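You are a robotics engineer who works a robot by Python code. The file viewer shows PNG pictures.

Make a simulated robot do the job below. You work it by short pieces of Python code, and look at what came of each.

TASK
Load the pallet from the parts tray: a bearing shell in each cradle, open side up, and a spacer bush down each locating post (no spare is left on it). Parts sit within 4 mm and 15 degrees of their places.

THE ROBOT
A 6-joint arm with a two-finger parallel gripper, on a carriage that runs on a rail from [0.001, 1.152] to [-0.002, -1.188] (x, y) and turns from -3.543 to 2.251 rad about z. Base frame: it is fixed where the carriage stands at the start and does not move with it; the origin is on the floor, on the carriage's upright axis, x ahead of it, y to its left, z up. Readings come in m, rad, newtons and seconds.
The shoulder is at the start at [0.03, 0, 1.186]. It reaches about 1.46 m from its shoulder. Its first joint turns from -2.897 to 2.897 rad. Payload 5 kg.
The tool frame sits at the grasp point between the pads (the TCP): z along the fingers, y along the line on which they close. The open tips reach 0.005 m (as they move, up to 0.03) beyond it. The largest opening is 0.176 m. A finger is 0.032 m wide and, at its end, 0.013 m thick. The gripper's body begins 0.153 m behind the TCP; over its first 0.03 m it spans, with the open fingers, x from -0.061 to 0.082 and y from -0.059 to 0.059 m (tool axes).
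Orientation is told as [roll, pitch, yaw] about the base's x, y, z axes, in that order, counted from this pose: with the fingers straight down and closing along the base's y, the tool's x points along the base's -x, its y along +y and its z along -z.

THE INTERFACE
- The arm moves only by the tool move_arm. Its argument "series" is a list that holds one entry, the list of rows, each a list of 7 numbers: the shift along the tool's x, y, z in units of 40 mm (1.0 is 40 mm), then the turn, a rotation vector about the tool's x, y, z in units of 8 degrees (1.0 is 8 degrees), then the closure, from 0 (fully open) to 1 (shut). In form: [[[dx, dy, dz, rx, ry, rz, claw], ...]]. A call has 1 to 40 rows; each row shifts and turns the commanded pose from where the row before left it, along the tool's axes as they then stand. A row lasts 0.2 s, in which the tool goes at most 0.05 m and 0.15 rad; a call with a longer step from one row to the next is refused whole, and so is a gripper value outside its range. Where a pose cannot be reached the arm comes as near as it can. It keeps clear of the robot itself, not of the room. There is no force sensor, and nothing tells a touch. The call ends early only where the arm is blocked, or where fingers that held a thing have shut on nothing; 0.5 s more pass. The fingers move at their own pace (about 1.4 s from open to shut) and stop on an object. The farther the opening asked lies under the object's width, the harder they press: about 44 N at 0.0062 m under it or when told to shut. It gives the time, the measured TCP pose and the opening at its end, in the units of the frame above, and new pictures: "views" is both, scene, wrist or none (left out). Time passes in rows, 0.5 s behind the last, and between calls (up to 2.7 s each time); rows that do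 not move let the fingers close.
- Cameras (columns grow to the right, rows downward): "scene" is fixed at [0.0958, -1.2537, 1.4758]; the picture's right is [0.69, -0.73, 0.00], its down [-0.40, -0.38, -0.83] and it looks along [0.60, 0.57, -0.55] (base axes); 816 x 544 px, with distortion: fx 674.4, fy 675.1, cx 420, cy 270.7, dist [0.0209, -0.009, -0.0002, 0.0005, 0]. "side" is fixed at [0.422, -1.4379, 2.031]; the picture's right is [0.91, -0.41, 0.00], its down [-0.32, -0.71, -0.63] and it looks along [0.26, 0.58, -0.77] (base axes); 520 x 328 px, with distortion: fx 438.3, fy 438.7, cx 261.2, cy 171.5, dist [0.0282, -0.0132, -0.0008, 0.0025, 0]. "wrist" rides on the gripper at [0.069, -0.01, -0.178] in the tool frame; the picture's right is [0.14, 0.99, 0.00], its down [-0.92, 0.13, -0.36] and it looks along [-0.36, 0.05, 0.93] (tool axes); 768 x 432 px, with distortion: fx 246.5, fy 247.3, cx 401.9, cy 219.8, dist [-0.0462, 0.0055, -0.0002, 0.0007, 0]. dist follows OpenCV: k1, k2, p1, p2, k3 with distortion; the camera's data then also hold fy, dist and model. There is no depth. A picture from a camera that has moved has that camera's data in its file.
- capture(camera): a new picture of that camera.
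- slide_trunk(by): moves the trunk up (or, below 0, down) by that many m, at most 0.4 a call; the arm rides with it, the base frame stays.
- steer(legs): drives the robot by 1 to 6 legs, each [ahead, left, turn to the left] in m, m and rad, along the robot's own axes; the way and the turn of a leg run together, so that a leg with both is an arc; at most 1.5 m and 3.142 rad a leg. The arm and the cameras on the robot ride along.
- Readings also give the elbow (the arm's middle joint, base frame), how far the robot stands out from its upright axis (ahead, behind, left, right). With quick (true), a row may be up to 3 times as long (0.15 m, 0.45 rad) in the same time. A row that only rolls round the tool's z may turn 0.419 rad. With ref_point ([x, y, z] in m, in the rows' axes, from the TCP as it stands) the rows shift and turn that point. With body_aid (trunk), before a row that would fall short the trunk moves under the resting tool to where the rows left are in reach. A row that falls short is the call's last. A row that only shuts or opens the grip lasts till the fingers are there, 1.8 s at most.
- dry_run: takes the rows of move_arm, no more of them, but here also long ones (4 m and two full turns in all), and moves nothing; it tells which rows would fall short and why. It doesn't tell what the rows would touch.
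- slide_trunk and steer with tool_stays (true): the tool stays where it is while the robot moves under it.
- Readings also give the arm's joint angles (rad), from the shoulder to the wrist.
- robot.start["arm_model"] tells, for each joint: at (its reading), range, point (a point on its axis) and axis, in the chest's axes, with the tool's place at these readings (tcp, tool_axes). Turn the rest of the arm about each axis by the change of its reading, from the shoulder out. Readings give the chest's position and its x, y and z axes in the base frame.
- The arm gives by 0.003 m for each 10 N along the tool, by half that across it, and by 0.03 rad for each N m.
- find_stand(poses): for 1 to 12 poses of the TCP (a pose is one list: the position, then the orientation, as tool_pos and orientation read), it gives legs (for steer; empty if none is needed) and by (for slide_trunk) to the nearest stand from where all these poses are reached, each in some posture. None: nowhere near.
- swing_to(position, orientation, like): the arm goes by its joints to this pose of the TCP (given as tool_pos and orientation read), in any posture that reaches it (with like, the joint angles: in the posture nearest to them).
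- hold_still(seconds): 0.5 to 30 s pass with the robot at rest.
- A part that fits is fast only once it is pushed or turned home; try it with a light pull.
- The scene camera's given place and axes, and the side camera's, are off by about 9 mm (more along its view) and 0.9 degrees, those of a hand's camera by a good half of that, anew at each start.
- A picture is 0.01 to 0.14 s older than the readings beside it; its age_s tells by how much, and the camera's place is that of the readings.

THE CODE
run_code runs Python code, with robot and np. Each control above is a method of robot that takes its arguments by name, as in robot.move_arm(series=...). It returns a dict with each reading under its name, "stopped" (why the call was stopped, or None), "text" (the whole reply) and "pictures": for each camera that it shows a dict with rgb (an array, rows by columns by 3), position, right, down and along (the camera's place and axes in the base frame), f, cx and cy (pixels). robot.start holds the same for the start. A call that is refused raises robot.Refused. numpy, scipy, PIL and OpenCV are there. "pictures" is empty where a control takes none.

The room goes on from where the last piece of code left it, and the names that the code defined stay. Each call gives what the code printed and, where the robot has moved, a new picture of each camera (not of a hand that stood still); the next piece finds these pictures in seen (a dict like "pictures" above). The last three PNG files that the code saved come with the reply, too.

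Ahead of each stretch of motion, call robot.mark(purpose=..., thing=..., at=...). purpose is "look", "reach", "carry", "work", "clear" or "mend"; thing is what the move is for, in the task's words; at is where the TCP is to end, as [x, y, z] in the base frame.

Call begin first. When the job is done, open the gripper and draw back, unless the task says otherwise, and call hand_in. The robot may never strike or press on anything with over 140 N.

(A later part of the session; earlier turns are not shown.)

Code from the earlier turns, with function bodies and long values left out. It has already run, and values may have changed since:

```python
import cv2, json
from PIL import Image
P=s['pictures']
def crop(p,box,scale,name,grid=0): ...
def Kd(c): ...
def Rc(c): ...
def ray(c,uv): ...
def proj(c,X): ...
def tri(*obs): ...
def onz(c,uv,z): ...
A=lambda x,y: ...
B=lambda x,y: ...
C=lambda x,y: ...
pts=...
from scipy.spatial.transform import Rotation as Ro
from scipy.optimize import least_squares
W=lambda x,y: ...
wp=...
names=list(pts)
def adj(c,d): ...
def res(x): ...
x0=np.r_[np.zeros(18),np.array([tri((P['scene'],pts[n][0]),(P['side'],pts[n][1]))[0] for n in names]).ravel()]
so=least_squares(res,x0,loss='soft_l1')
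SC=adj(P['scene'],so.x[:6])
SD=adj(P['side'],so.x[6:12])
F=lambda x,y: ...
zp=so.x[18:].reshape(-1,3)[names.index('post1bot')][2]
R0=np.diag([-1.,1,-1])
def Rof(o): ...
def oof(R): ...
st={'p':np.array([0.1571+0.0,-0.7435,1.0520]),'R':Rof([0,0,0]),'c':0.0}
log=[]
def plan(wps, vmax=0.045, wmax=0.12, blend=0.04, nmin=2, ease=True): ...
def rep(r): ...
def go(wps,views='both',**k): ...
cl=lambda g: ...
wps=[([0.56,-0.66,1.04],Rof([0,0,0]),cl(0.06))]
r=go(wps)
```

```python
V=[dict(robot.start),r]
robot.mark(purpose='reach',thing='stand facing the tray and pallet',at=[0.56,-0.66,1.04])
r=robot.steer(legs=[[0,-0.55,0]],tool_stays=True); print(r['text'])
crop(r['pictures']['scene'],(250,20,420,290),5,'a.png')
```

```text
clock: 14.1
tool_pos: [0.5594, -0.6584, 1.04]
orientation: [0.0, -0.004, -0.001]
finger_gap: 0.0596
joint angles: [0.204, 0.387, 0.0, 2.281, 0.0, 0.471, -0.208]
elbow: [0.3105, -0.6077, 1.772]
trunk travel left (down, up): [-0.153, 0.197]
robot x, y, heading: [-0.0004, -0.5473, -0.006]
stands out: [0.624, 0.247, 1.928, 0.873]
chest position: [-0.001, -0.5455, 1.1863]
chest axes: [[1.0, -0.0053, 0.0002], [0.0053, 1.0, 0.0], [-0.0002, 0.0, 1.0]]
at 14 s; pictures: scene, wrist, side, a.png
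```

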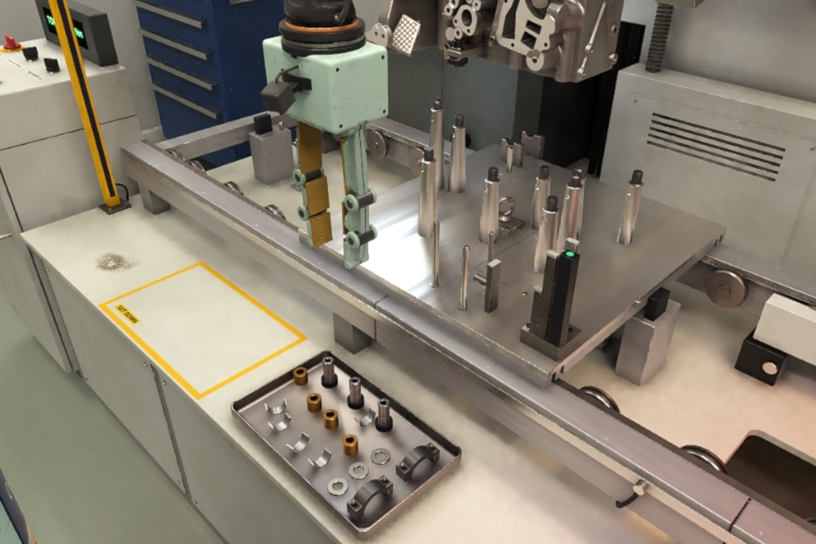

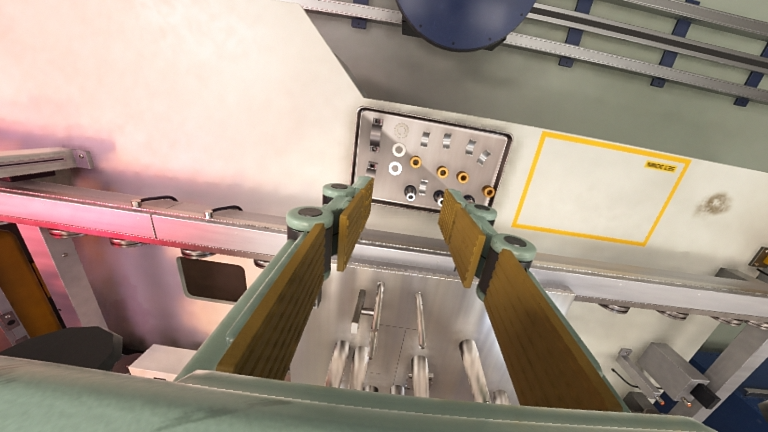

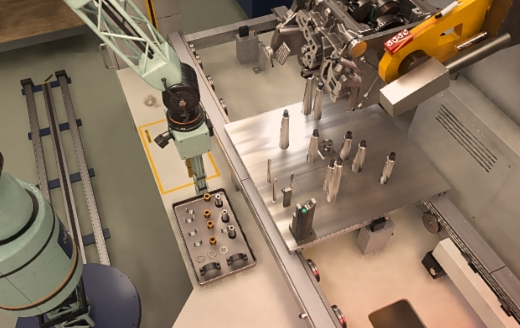

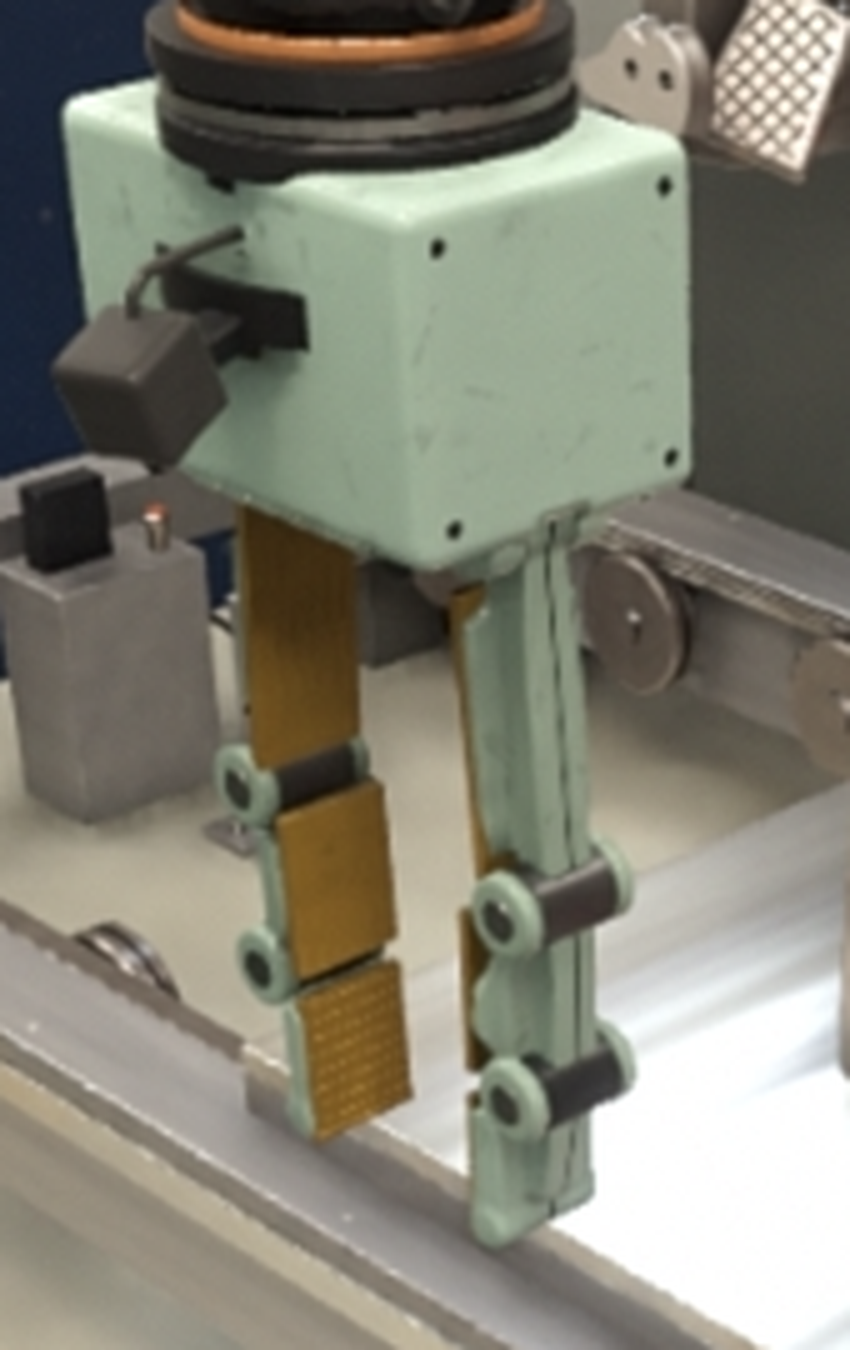

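```python
r=robot.capture(camera='wrist'); print(r['text']); V.append(r)
G=lambda x,y:(250+x/5.5-.5,y/5.5-.5)
for n,uv in dict(cap=G(597,268),blk=G(717,495),blk2=G(785,572),flange=G(265,80),fl2=G(340,365),port=G(420,330)).items():
    print(n,[onz(SD,uv,z) for z in (1.2,1.3,1.4,1.5)])
```

```text
taken
cap [array([ 1.1518, -0.5151,  1.2   ]), array([ 1.0637, -0.6262,  1.3   ]), array([ 0.9757, -0.7374,  1.4   ]), array([ 0.8877, -0.8485,  1.5   ])]
blk [array([ 1.1054, -0.7043,  1.2   ]), array([ 1.0229, -0.7927,  1.3   ]), array([ 0.9405, -0.8812,  1.4   ]), array([ 0.858 , -0.9696,  1.5   ])]
blk2 [array([ 1.1035, -0.767 ,  1.2   ]), array([ 1.0213, -0.8479,  1.3   ]), array([ 0.939 , -0.9288,  1.4   ]), array([ 0.8568, -1.0097,  1.5   ])]
flange [array([ 1.0698, -0.2669,  1.2   ]), array([ 0.9916, -0.4079,  1.3   ]), array([ 0.9134, -0.5488,  1.4   ]), array([ 0.8352, -0.6897,  1.5   ])]
fl2 [array([ 0.9814, -0.5286,  1.2   ]), array([ 0.9138, -0.6382,  1.3   ]), array([ 0.8462, -0.7477,  1.4   ]), array([ 0.7787, -0.8572,  1.5   ])]
port [array([ 1.0353, -0.5208,  1.2   ]), array([ 0.9612, -0.6313,  1.3   ]), array([ 0.8872, -0.7417,  1.4   ]), array([ 0.8131, -0.8522,  1.5   ])]
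at 14 s; pictures: none, as the robot has not moved
```

```python
for n,uv in dict(cap=G(597,268),blk=G(717,495),blk2=G(785,572),blkbot=G(788,642),blkbot2=G(1097,478),blkbot3=G(715,560),flange=G(265,80),fl2=G(340,365),port=G(420,330)).items():
    print(n,[(z,proj(SC,onz(SD,uv,z)).round()) for z in (1.15,1.2,1.25,1.3,1.35)])
crop(P['scene'],(560,0,816,100),5,'a.png')
crop(P['side'],(200,0,520,200),4,'b.png')
```

```text
cap [(1.15, array([521.,  23.])), (1.2, array([533.,   4.])), (1.25, array([547., -19.])), (1.3, array([564., -45.])), (1.35, array([584., -76.]))]
blk [(1.15, array([599.,  48.])), (1.2, array([614.,  26.])), (1.25, array([631.,   1.])), (1.3, array([652., -28.])), (1.35, array([676., -63.]))]
blk2 [(1.15, array([634.,  56.])), (1.2, array([650.,  33.])), (1.25, array([669.,   8.])), (1.3, array([690., -23.])), (1.35, array([717., -59.]))]
blkbot [(1.15, array([650.,  65.])), (1.2, array([667.,  42.])), (1.25, array([687.,  15.])), (1.3, array([710., -16.])), (1.35, array([738., -54.]))]
blkbot2 [(1.15, array([693.,  34.])), (1.2, array([708.,  13.])), (1.25, array([726., -11.])), (1.3, array([747., -39.])), (1.35, array([772., -72.]))]
blkbot3 [(1.15, array([612.,  57.])), (1.2, array([628.,  34.])), (1.25, array([646.,   8.])), (1.3, array([668., -22.])), (1.35, array([694., -58.]))]
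flange [(1.15, array([392.,  10.])), (1.2, array([402.,  -8.])), (1.25, array([414., -29.])), (1.3, array([428., -54.])), (1.35, array([444., -82.]))]
fl2 [(1.15, array([465.,  44.])), (1.2, array([478.,  23.])), (1.25, array([493.,  -2.])), (1.3, array([511., -30.])), (1.35, array([532., -64.]))]
port [(1.15, array([482.,  37.])), (1.2, array([495.,  16.])), (1.25, array([510.,  -8.])), (1.3, array([527., -36.])), (1.35, array([548., -69.]))]
at 14 s; pictures: a.png, b.png
```

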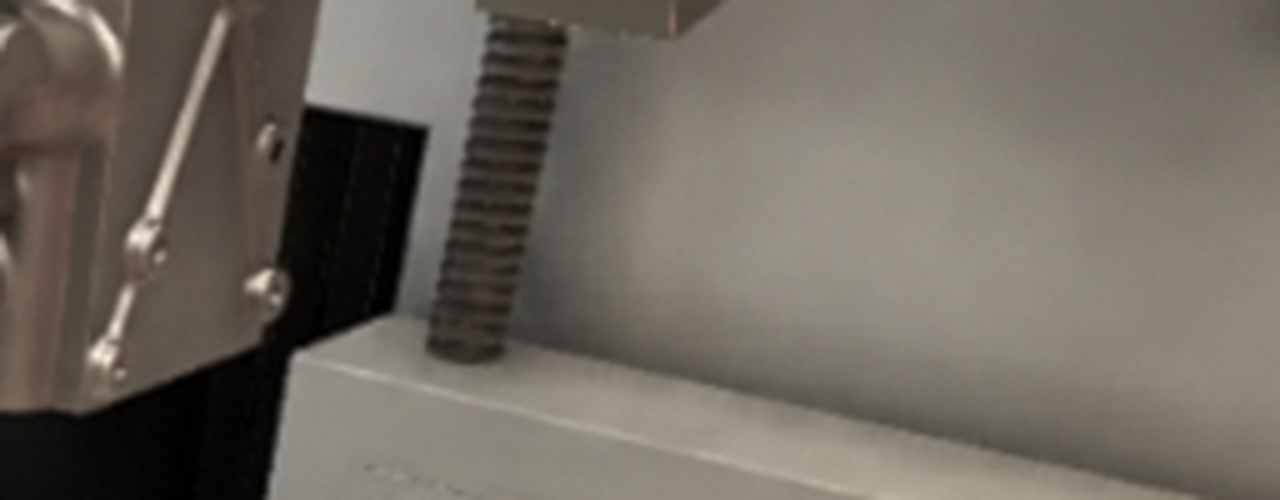

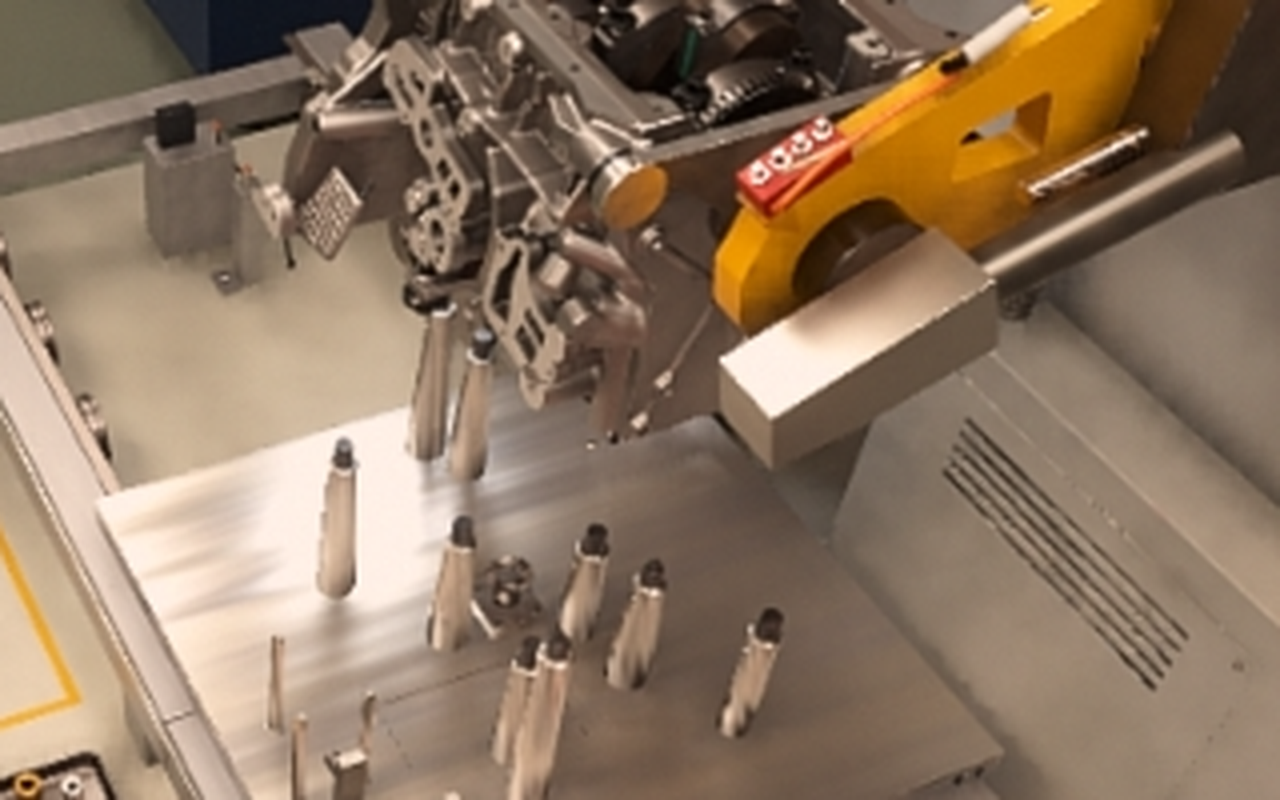

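```python
print(tri((SC,(694,7)),(SD,G(788,642))))
robot.mark(purpose='look',thing='cradles and locating posts',at=[0.865,-0.75,1.04])
r=go([([0.865,-0.75,1.04],Rof([0,0,0]),cl(0.06))]); V.append(r)
crop(r['pictures']['wrist'],(260,60,560,260),5,'a.png')
```

```text
(array([ 1.0256, -0.8583,  1.2643]), [array([-0.4, -0.3]), array([0.2, 0.2])])
t 16.3 pos [0.8653, -0.7493, 1.0398] ori [0.002, 0.007, -0.001] gap 0.0596 stopped None | cmd [ 0.865 -0.75   1.04 ] [0. 0. 0.]
at 16 s; pictures: scene, wrist, side, a.png
```

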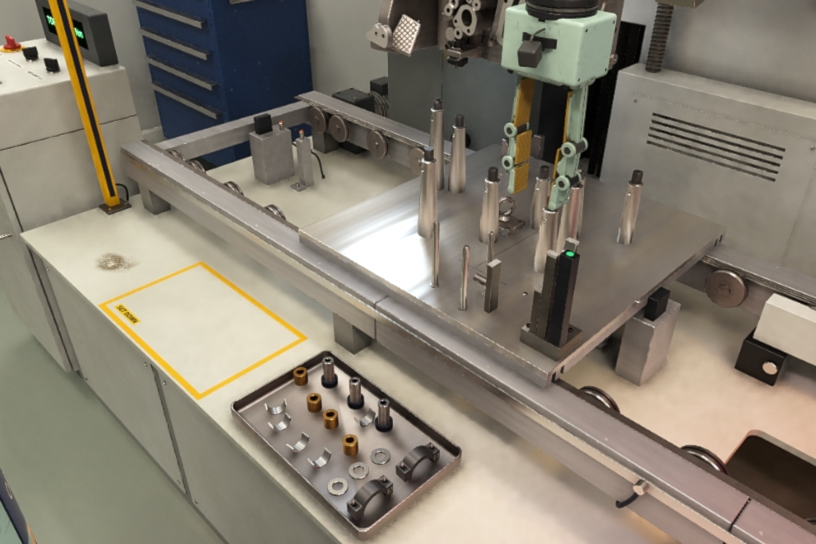

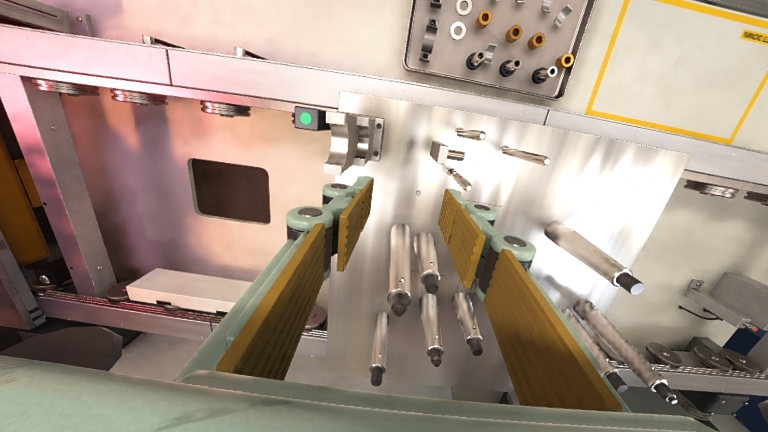

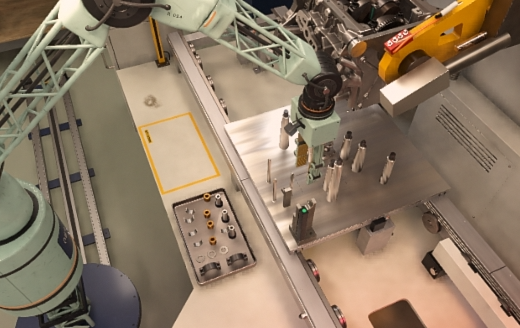

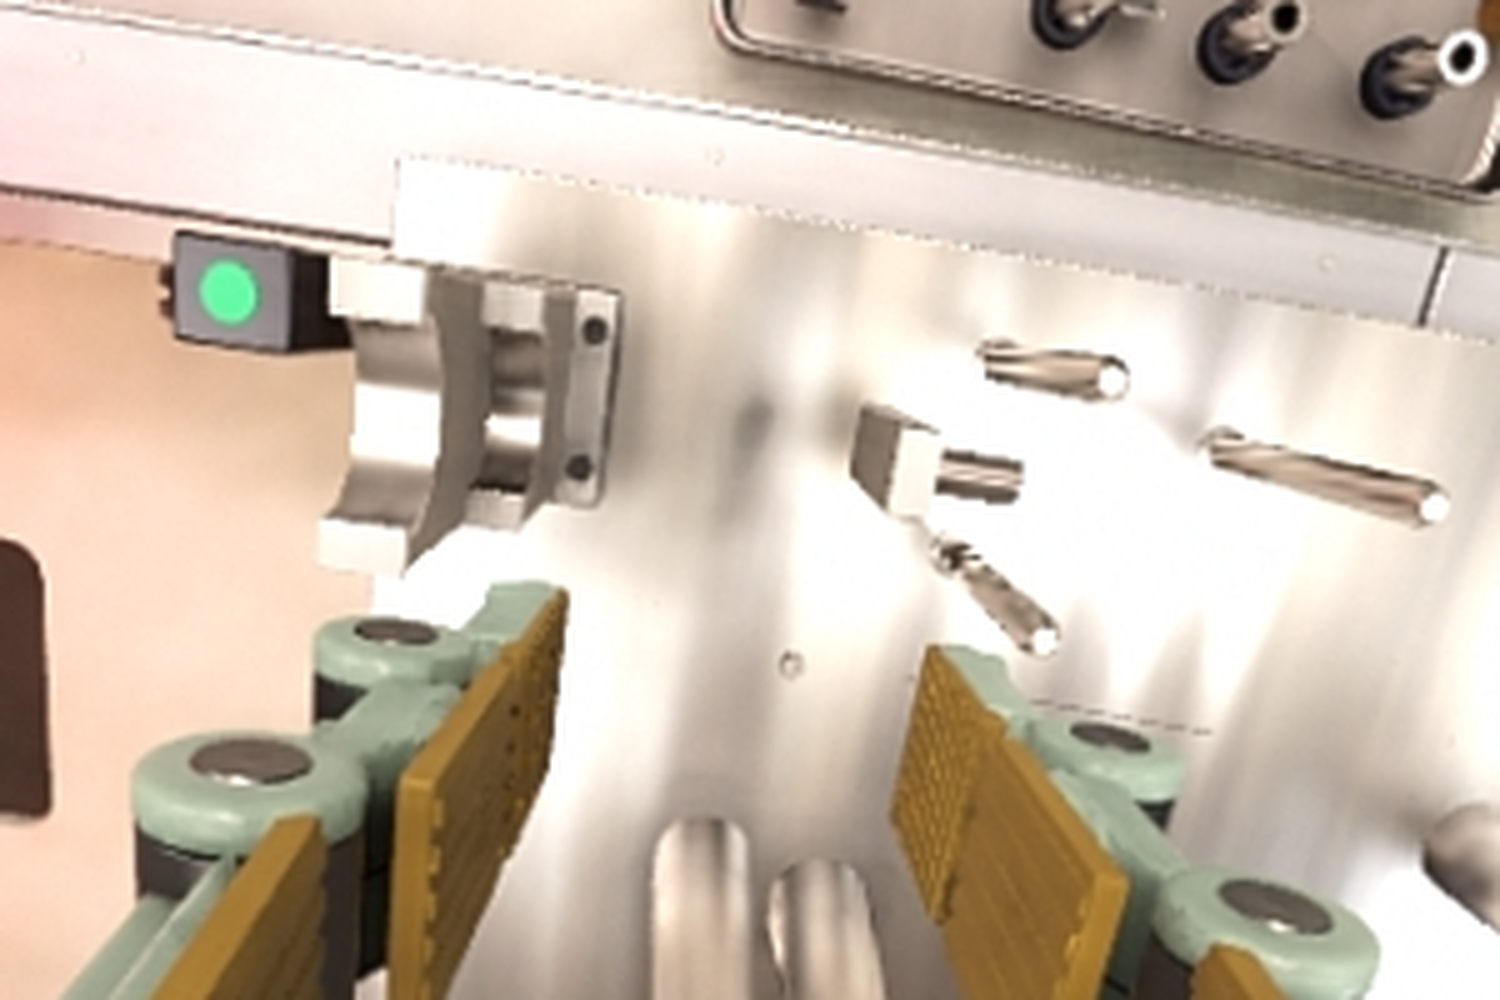

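```python
from PIL import ImageDraw
WV=[v['pictures']['wrist'] for v in V]
def zoom(p,box,scale,name,marks=None,lines=None,gamma=1.0):
    a=p['rgb'] if isinstance(p,dict) else p
    if gamma!=1: a=(255*(a/255.)**gamma).astype(np.uint8)
    im=Image.fromarray(a).crop(box); im=im.resize((int(im.width*scale),int(im.height*scale)),Image.BICUBIC)
    d=ImageDraw.Draw(im); T=lambda u:((u[0]+.5-box[0])*scale,(u[1]+.5-box[1])*scale)
    for u in (marks if marks is not None else []):
        x,y=T(u); d.line([x-6,y,x+6,y],fill=(255,0,0)); d.line([x,y-6,x,y+6],fill=(255,0,0))
    for l in lines or []: d.line([T(u) for u in l],fill=(0,90,255),width=1)
    if name: im.save(name)
    return im
zoom(WV[3],(285,85,395,185),12,'a.png',gamma=2)
zoom(WV[3],(420,115,560,200),10,'b.png',gamma=2)
zoom(WV[3],(395,0,605,125),7,'c.png')
for v in V:
    if 'tool_pos' in v:
        w=v['pictures']['wrist'];R=Rof(v['orientation']);print(R.T@(w['position']-v['tool_pos']),Ro.from_matrix(R.T@Rc(w)).as_rotvec())
```

```text
[ 0.0694 -0.0079 -0.1771] [-0.3032 -0.2667  1.4136]
[ 0.0696 -0.0096 -0.178 ] [-0.3059 -0.2633  1.4154]
[ 0.0703 -0.0077 -0.1787] [-0.3055 -0.2665  1.4149]
at 16 s; pictures: a.png, b.png, c.png
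```

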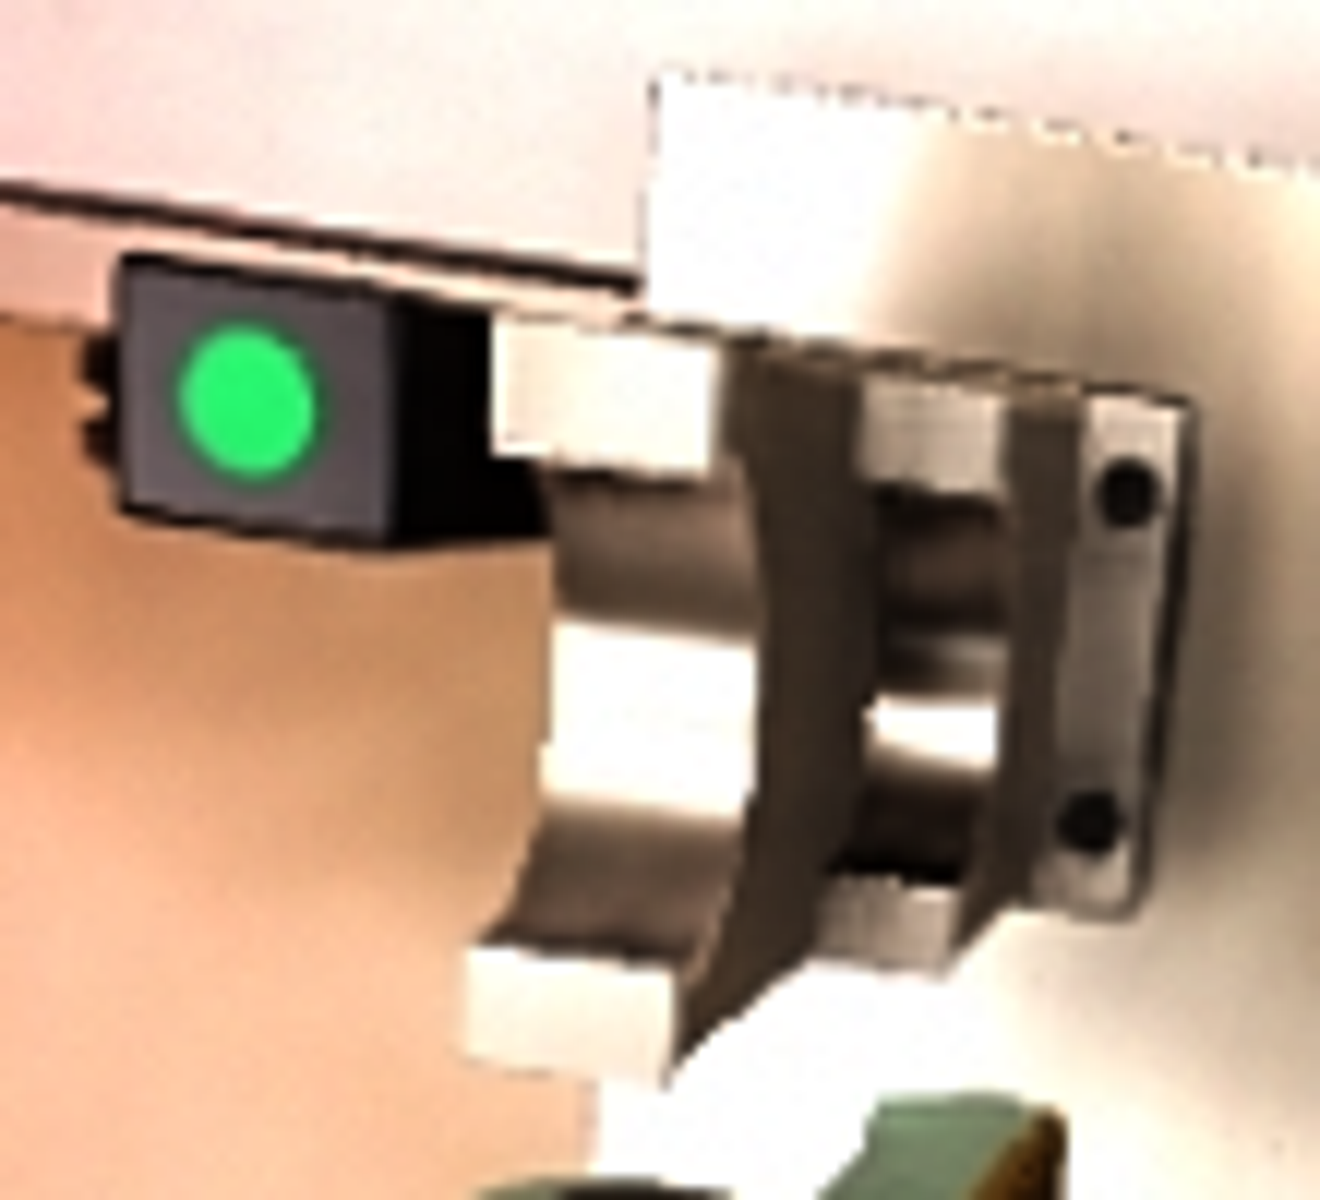

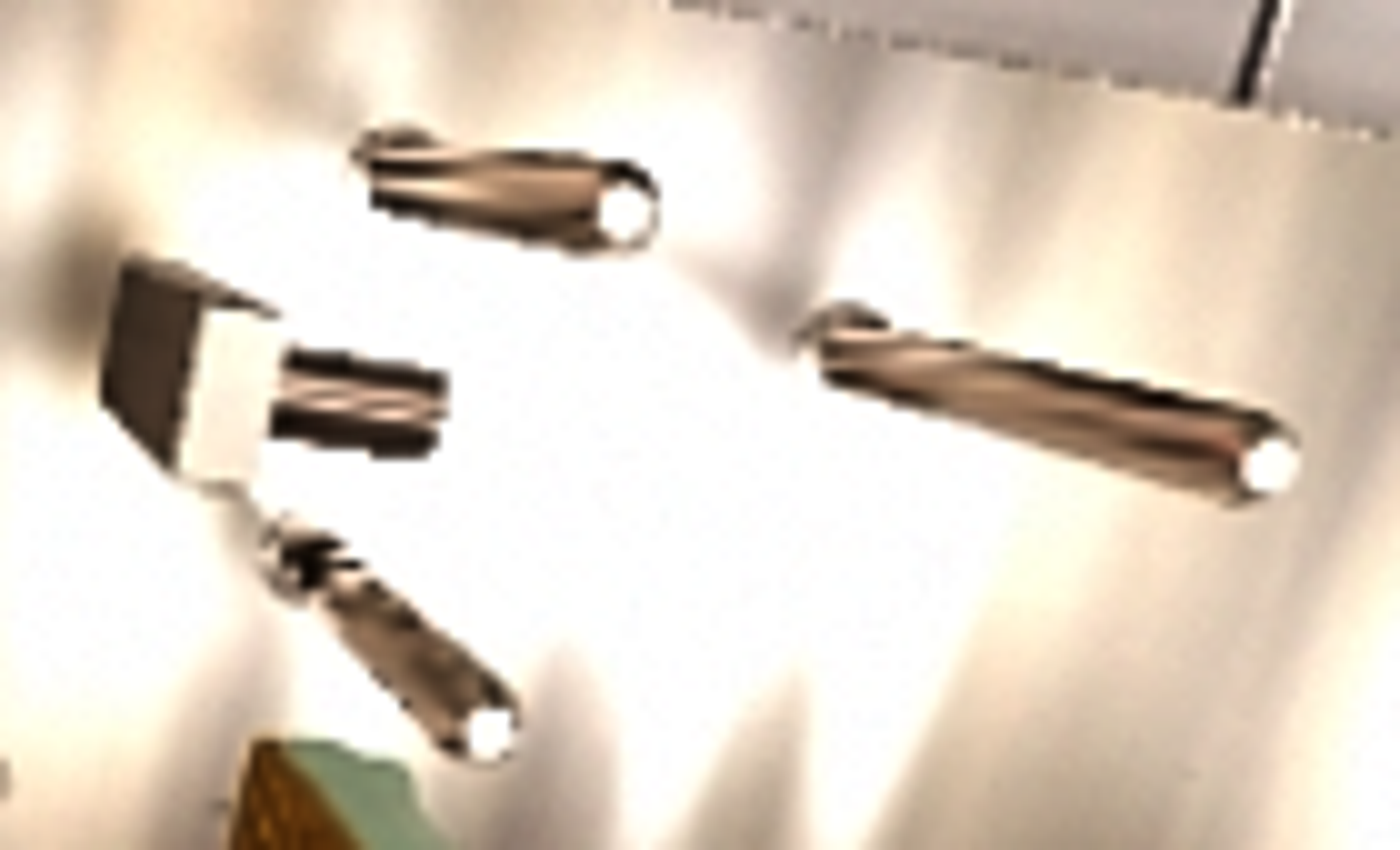

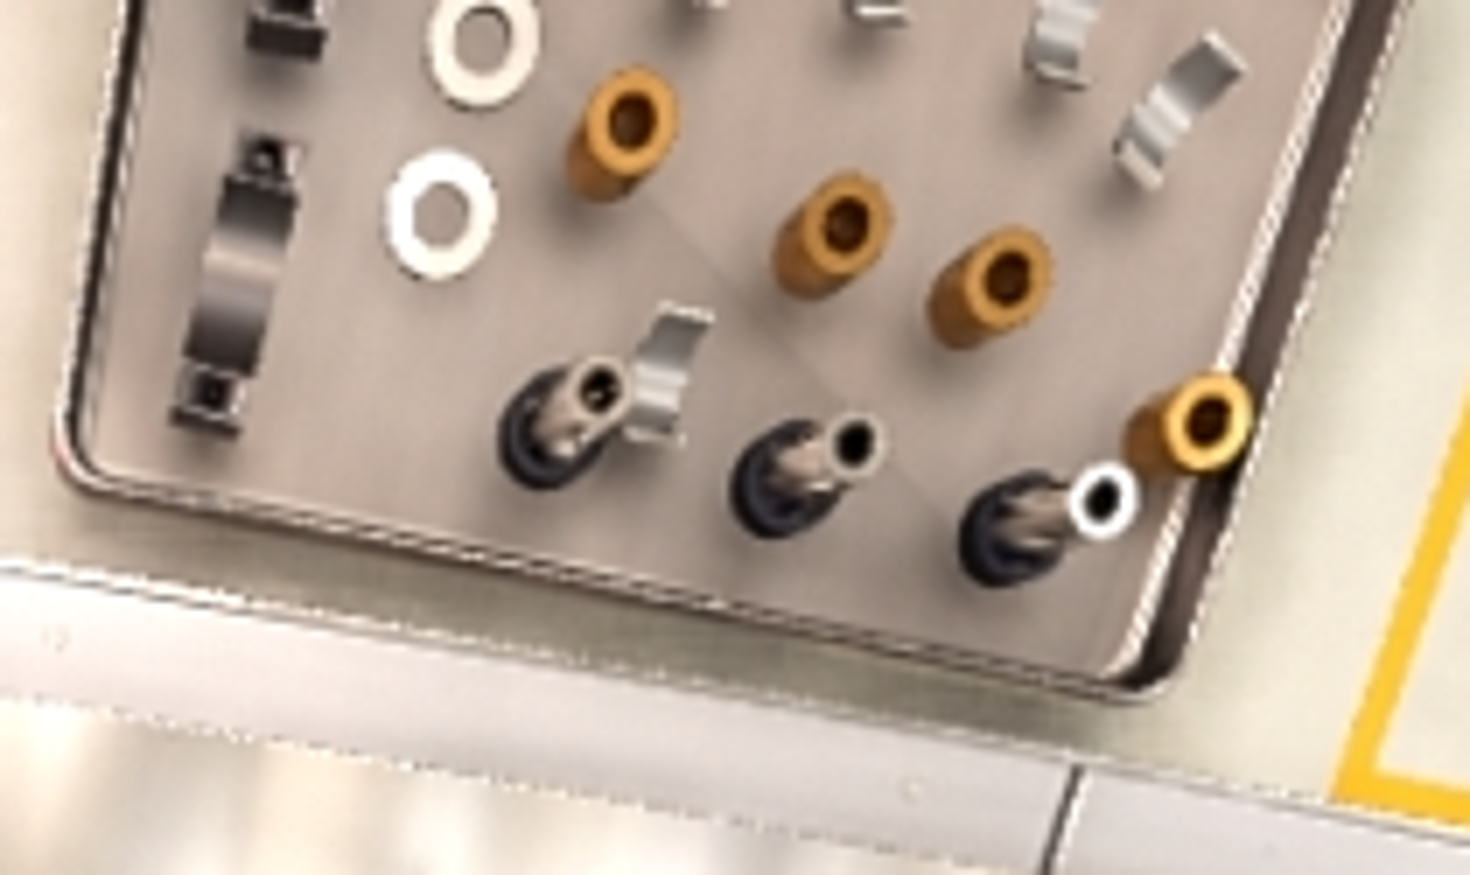

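```python
zoom(WV[1],(345,100,555,245),7,'a.png')
zoom(WV[2],(345,100,555,245),7,'b.png')
zoom(P['scene'],(415,210,510,320),12,'c.png')
```

```text
at 16 s; pictures: a.png, b.png, c.png
```

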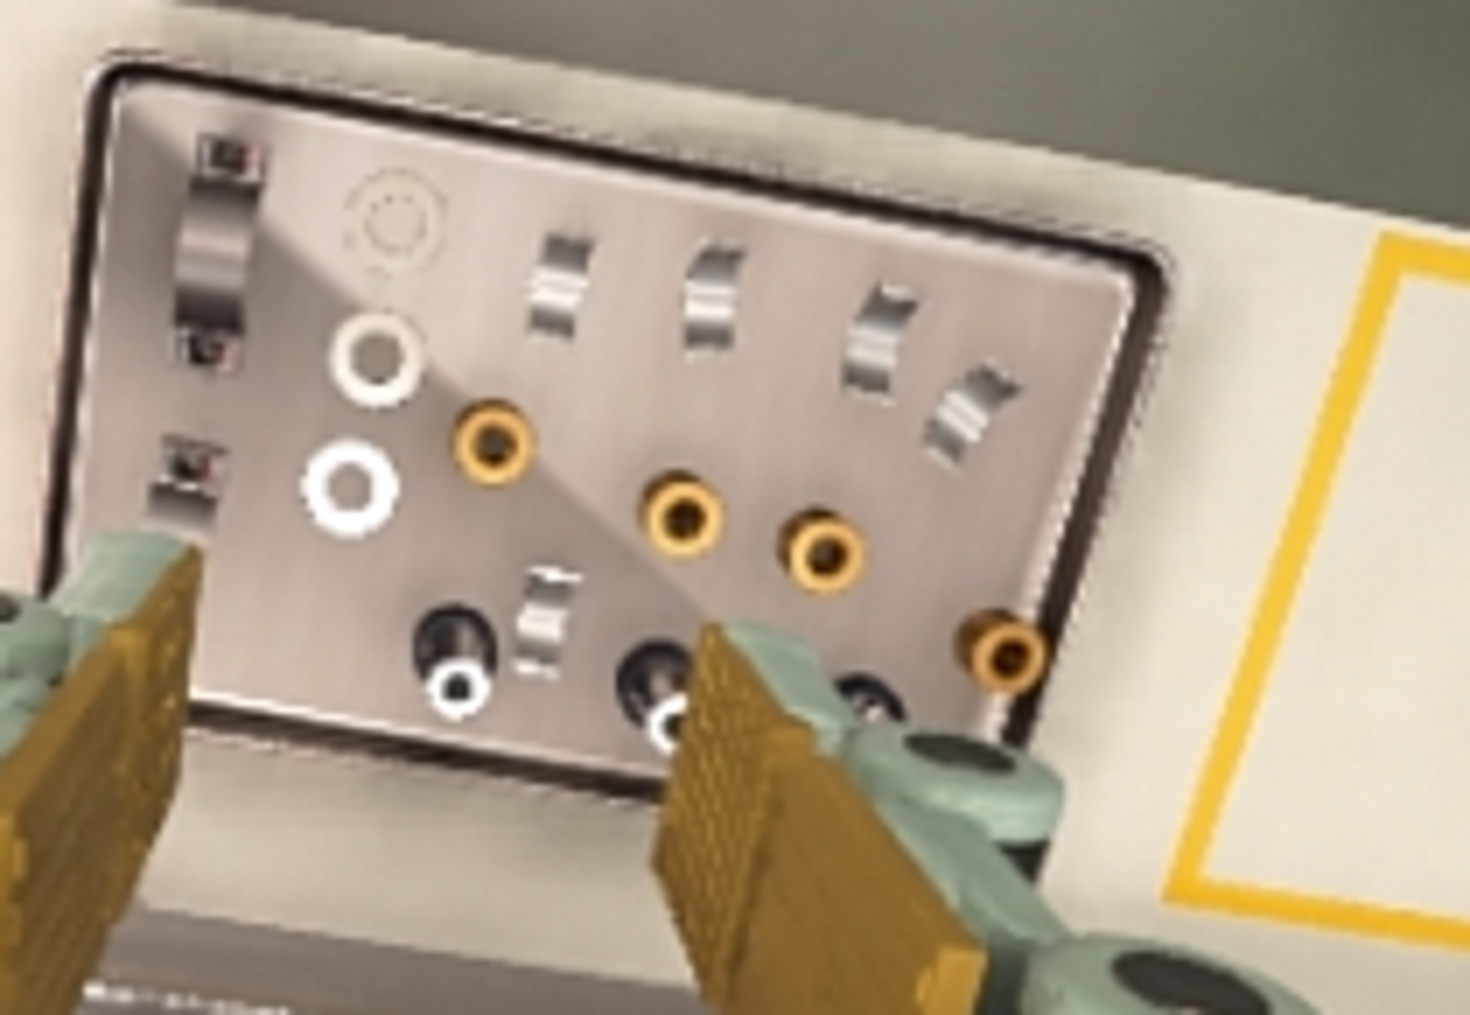

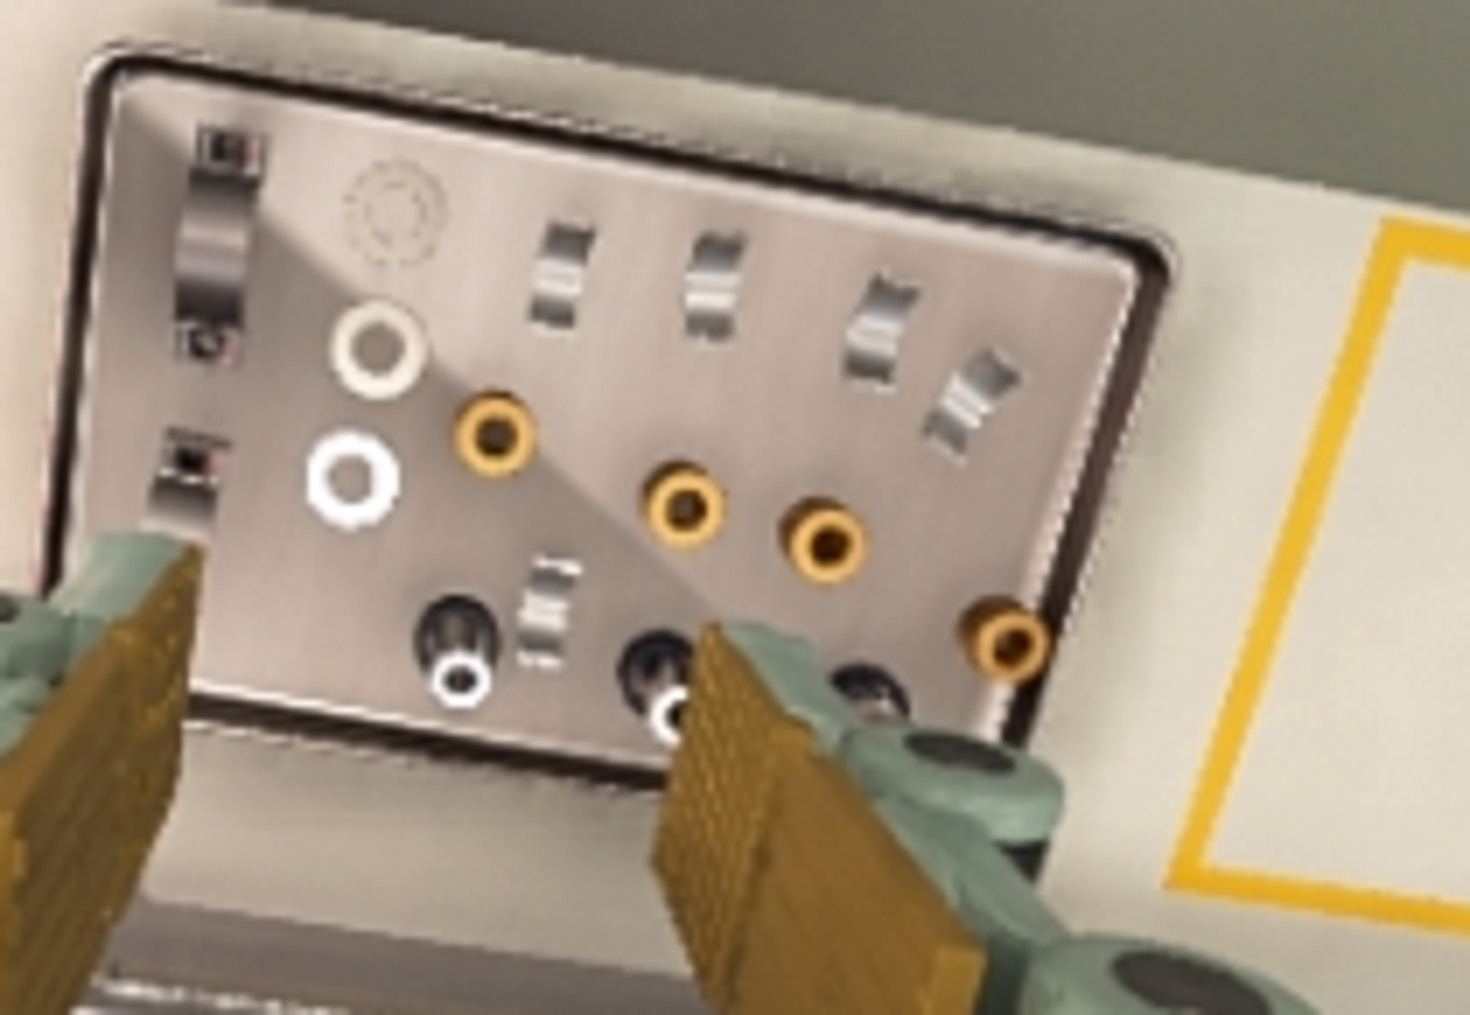

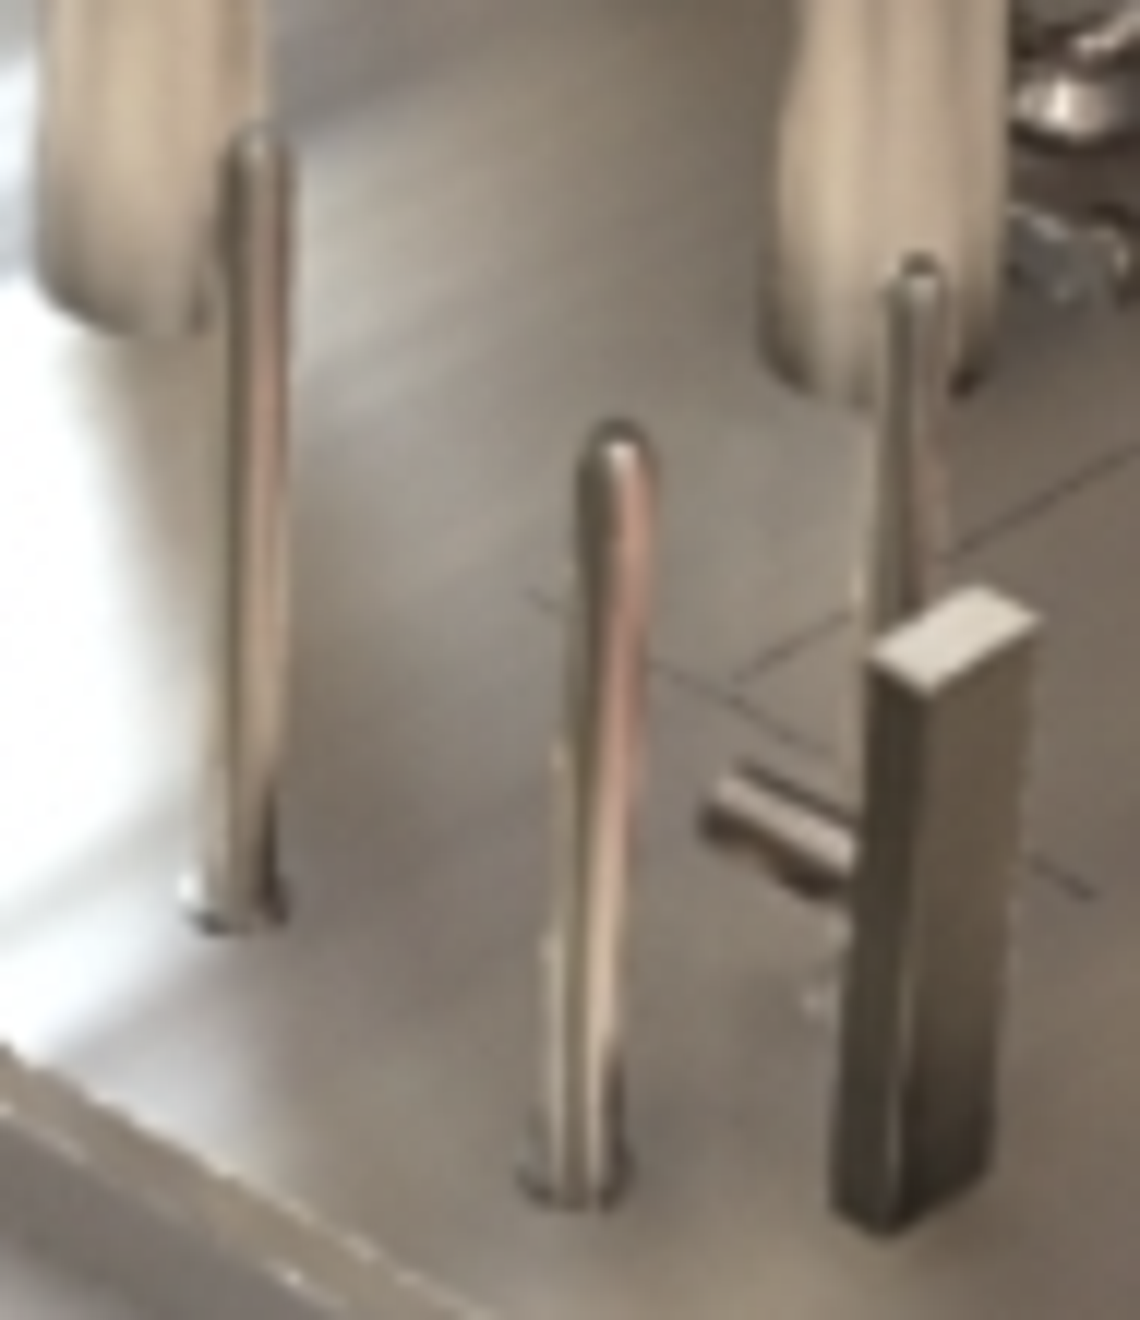

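```python
zoom(V[1]['pictures']['scene'],(290,160,385,275),11,'a.png')
zoom(V[3]['pictures']['scene'],(495,110,595,220),11,'b.png')
zoom(WV[3],(330,165,490,260),9,'c.png')
```

```text
at 16 s; pictures: a.png, b.png, c.png
```

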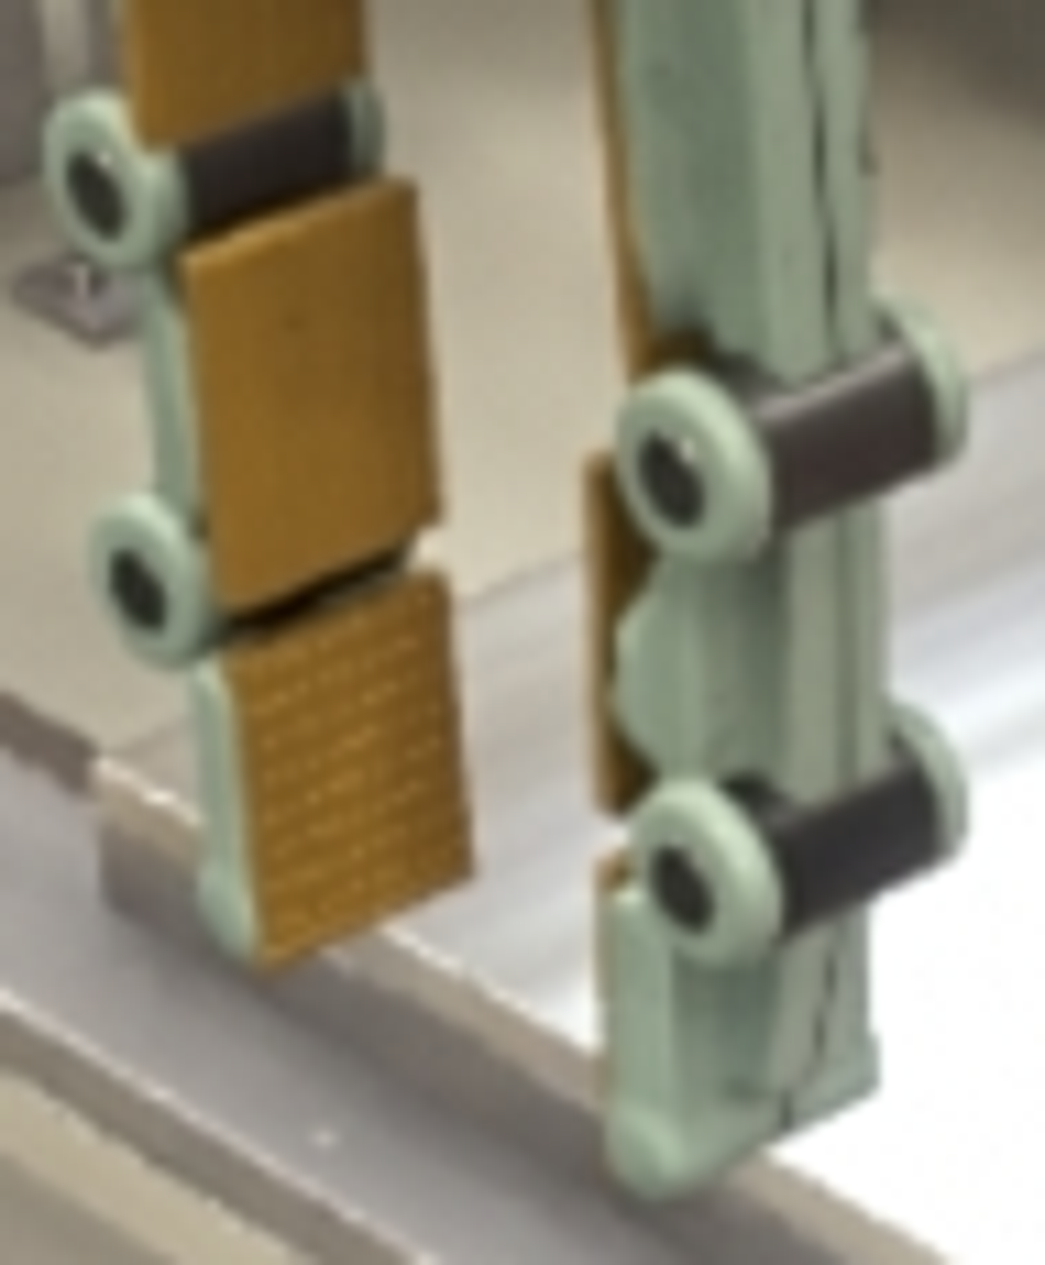

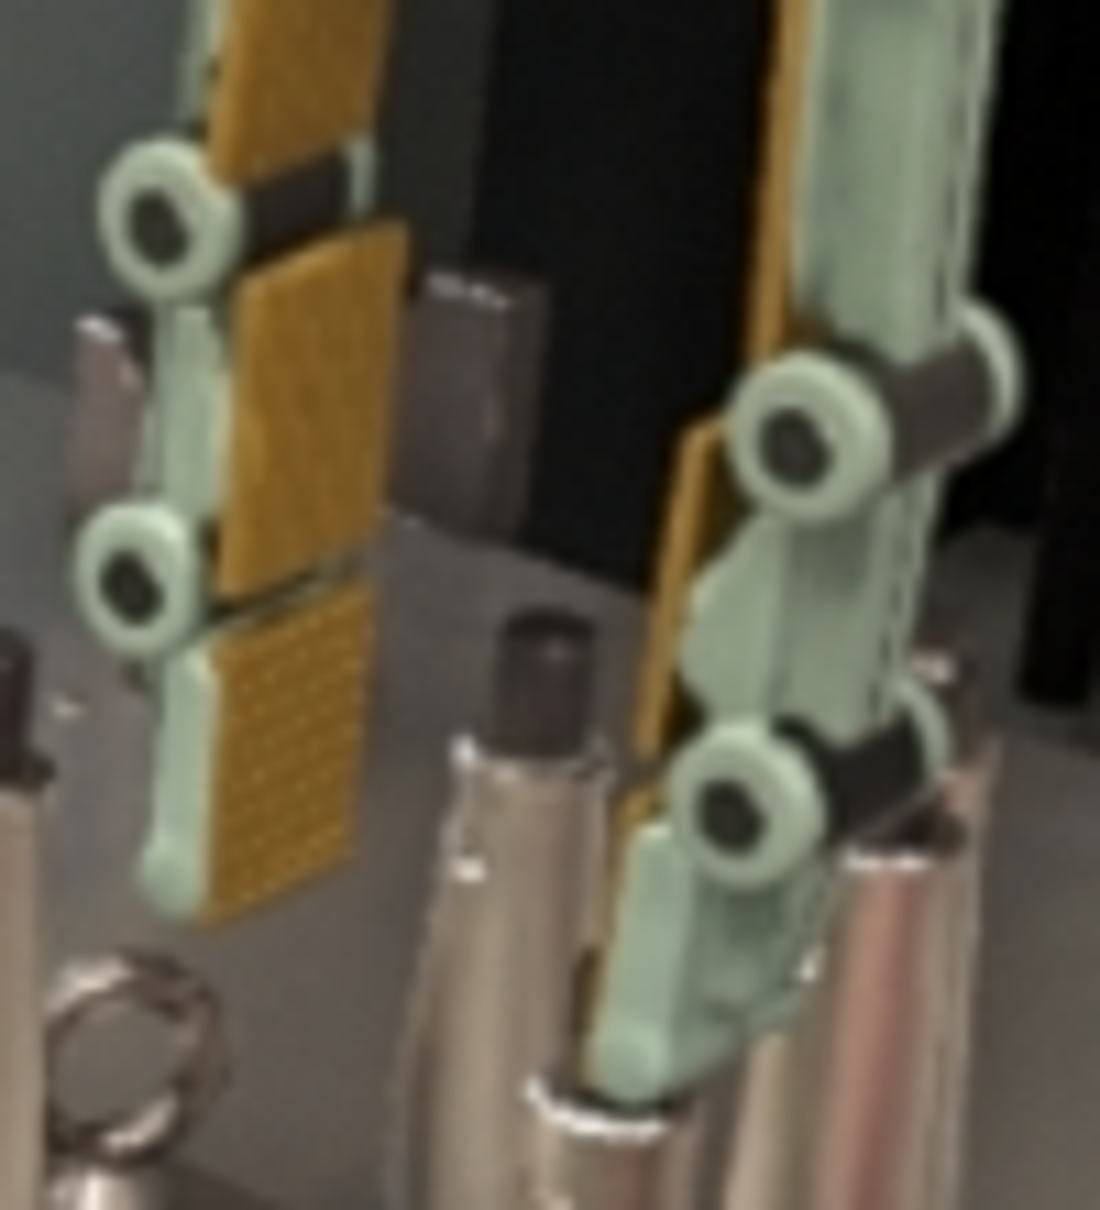

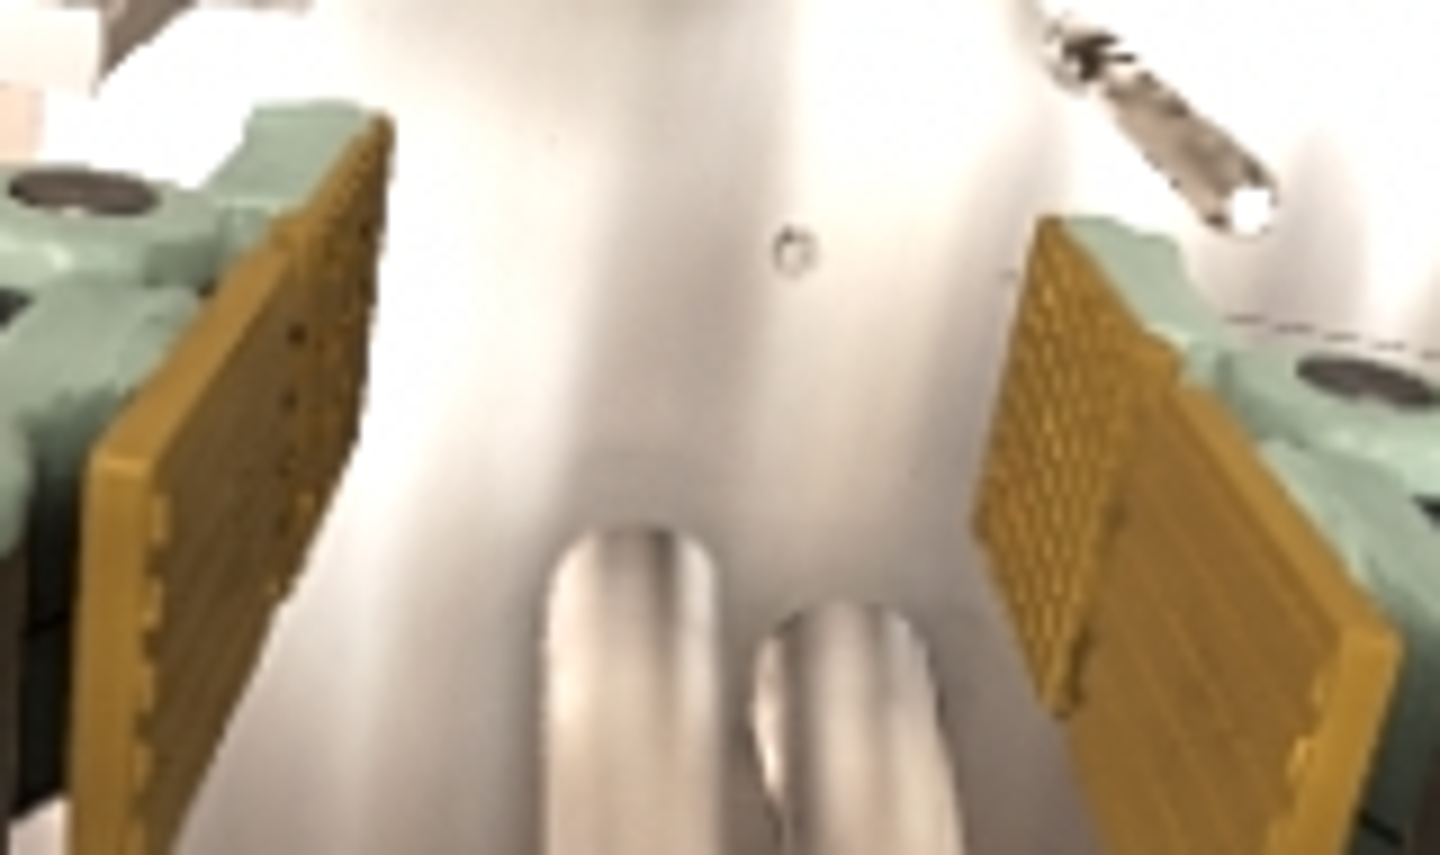

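```python
zoom(P['scene'],(255,385,365,480),12,'a.png')
zoom(WV[3],(350,260,690,420),4.4,'b.png')
zoom(WV[2],(330,270,450,375),11,'c.png')
```

```text
at 16 s; pictures: a.png, b.png, c.png
```

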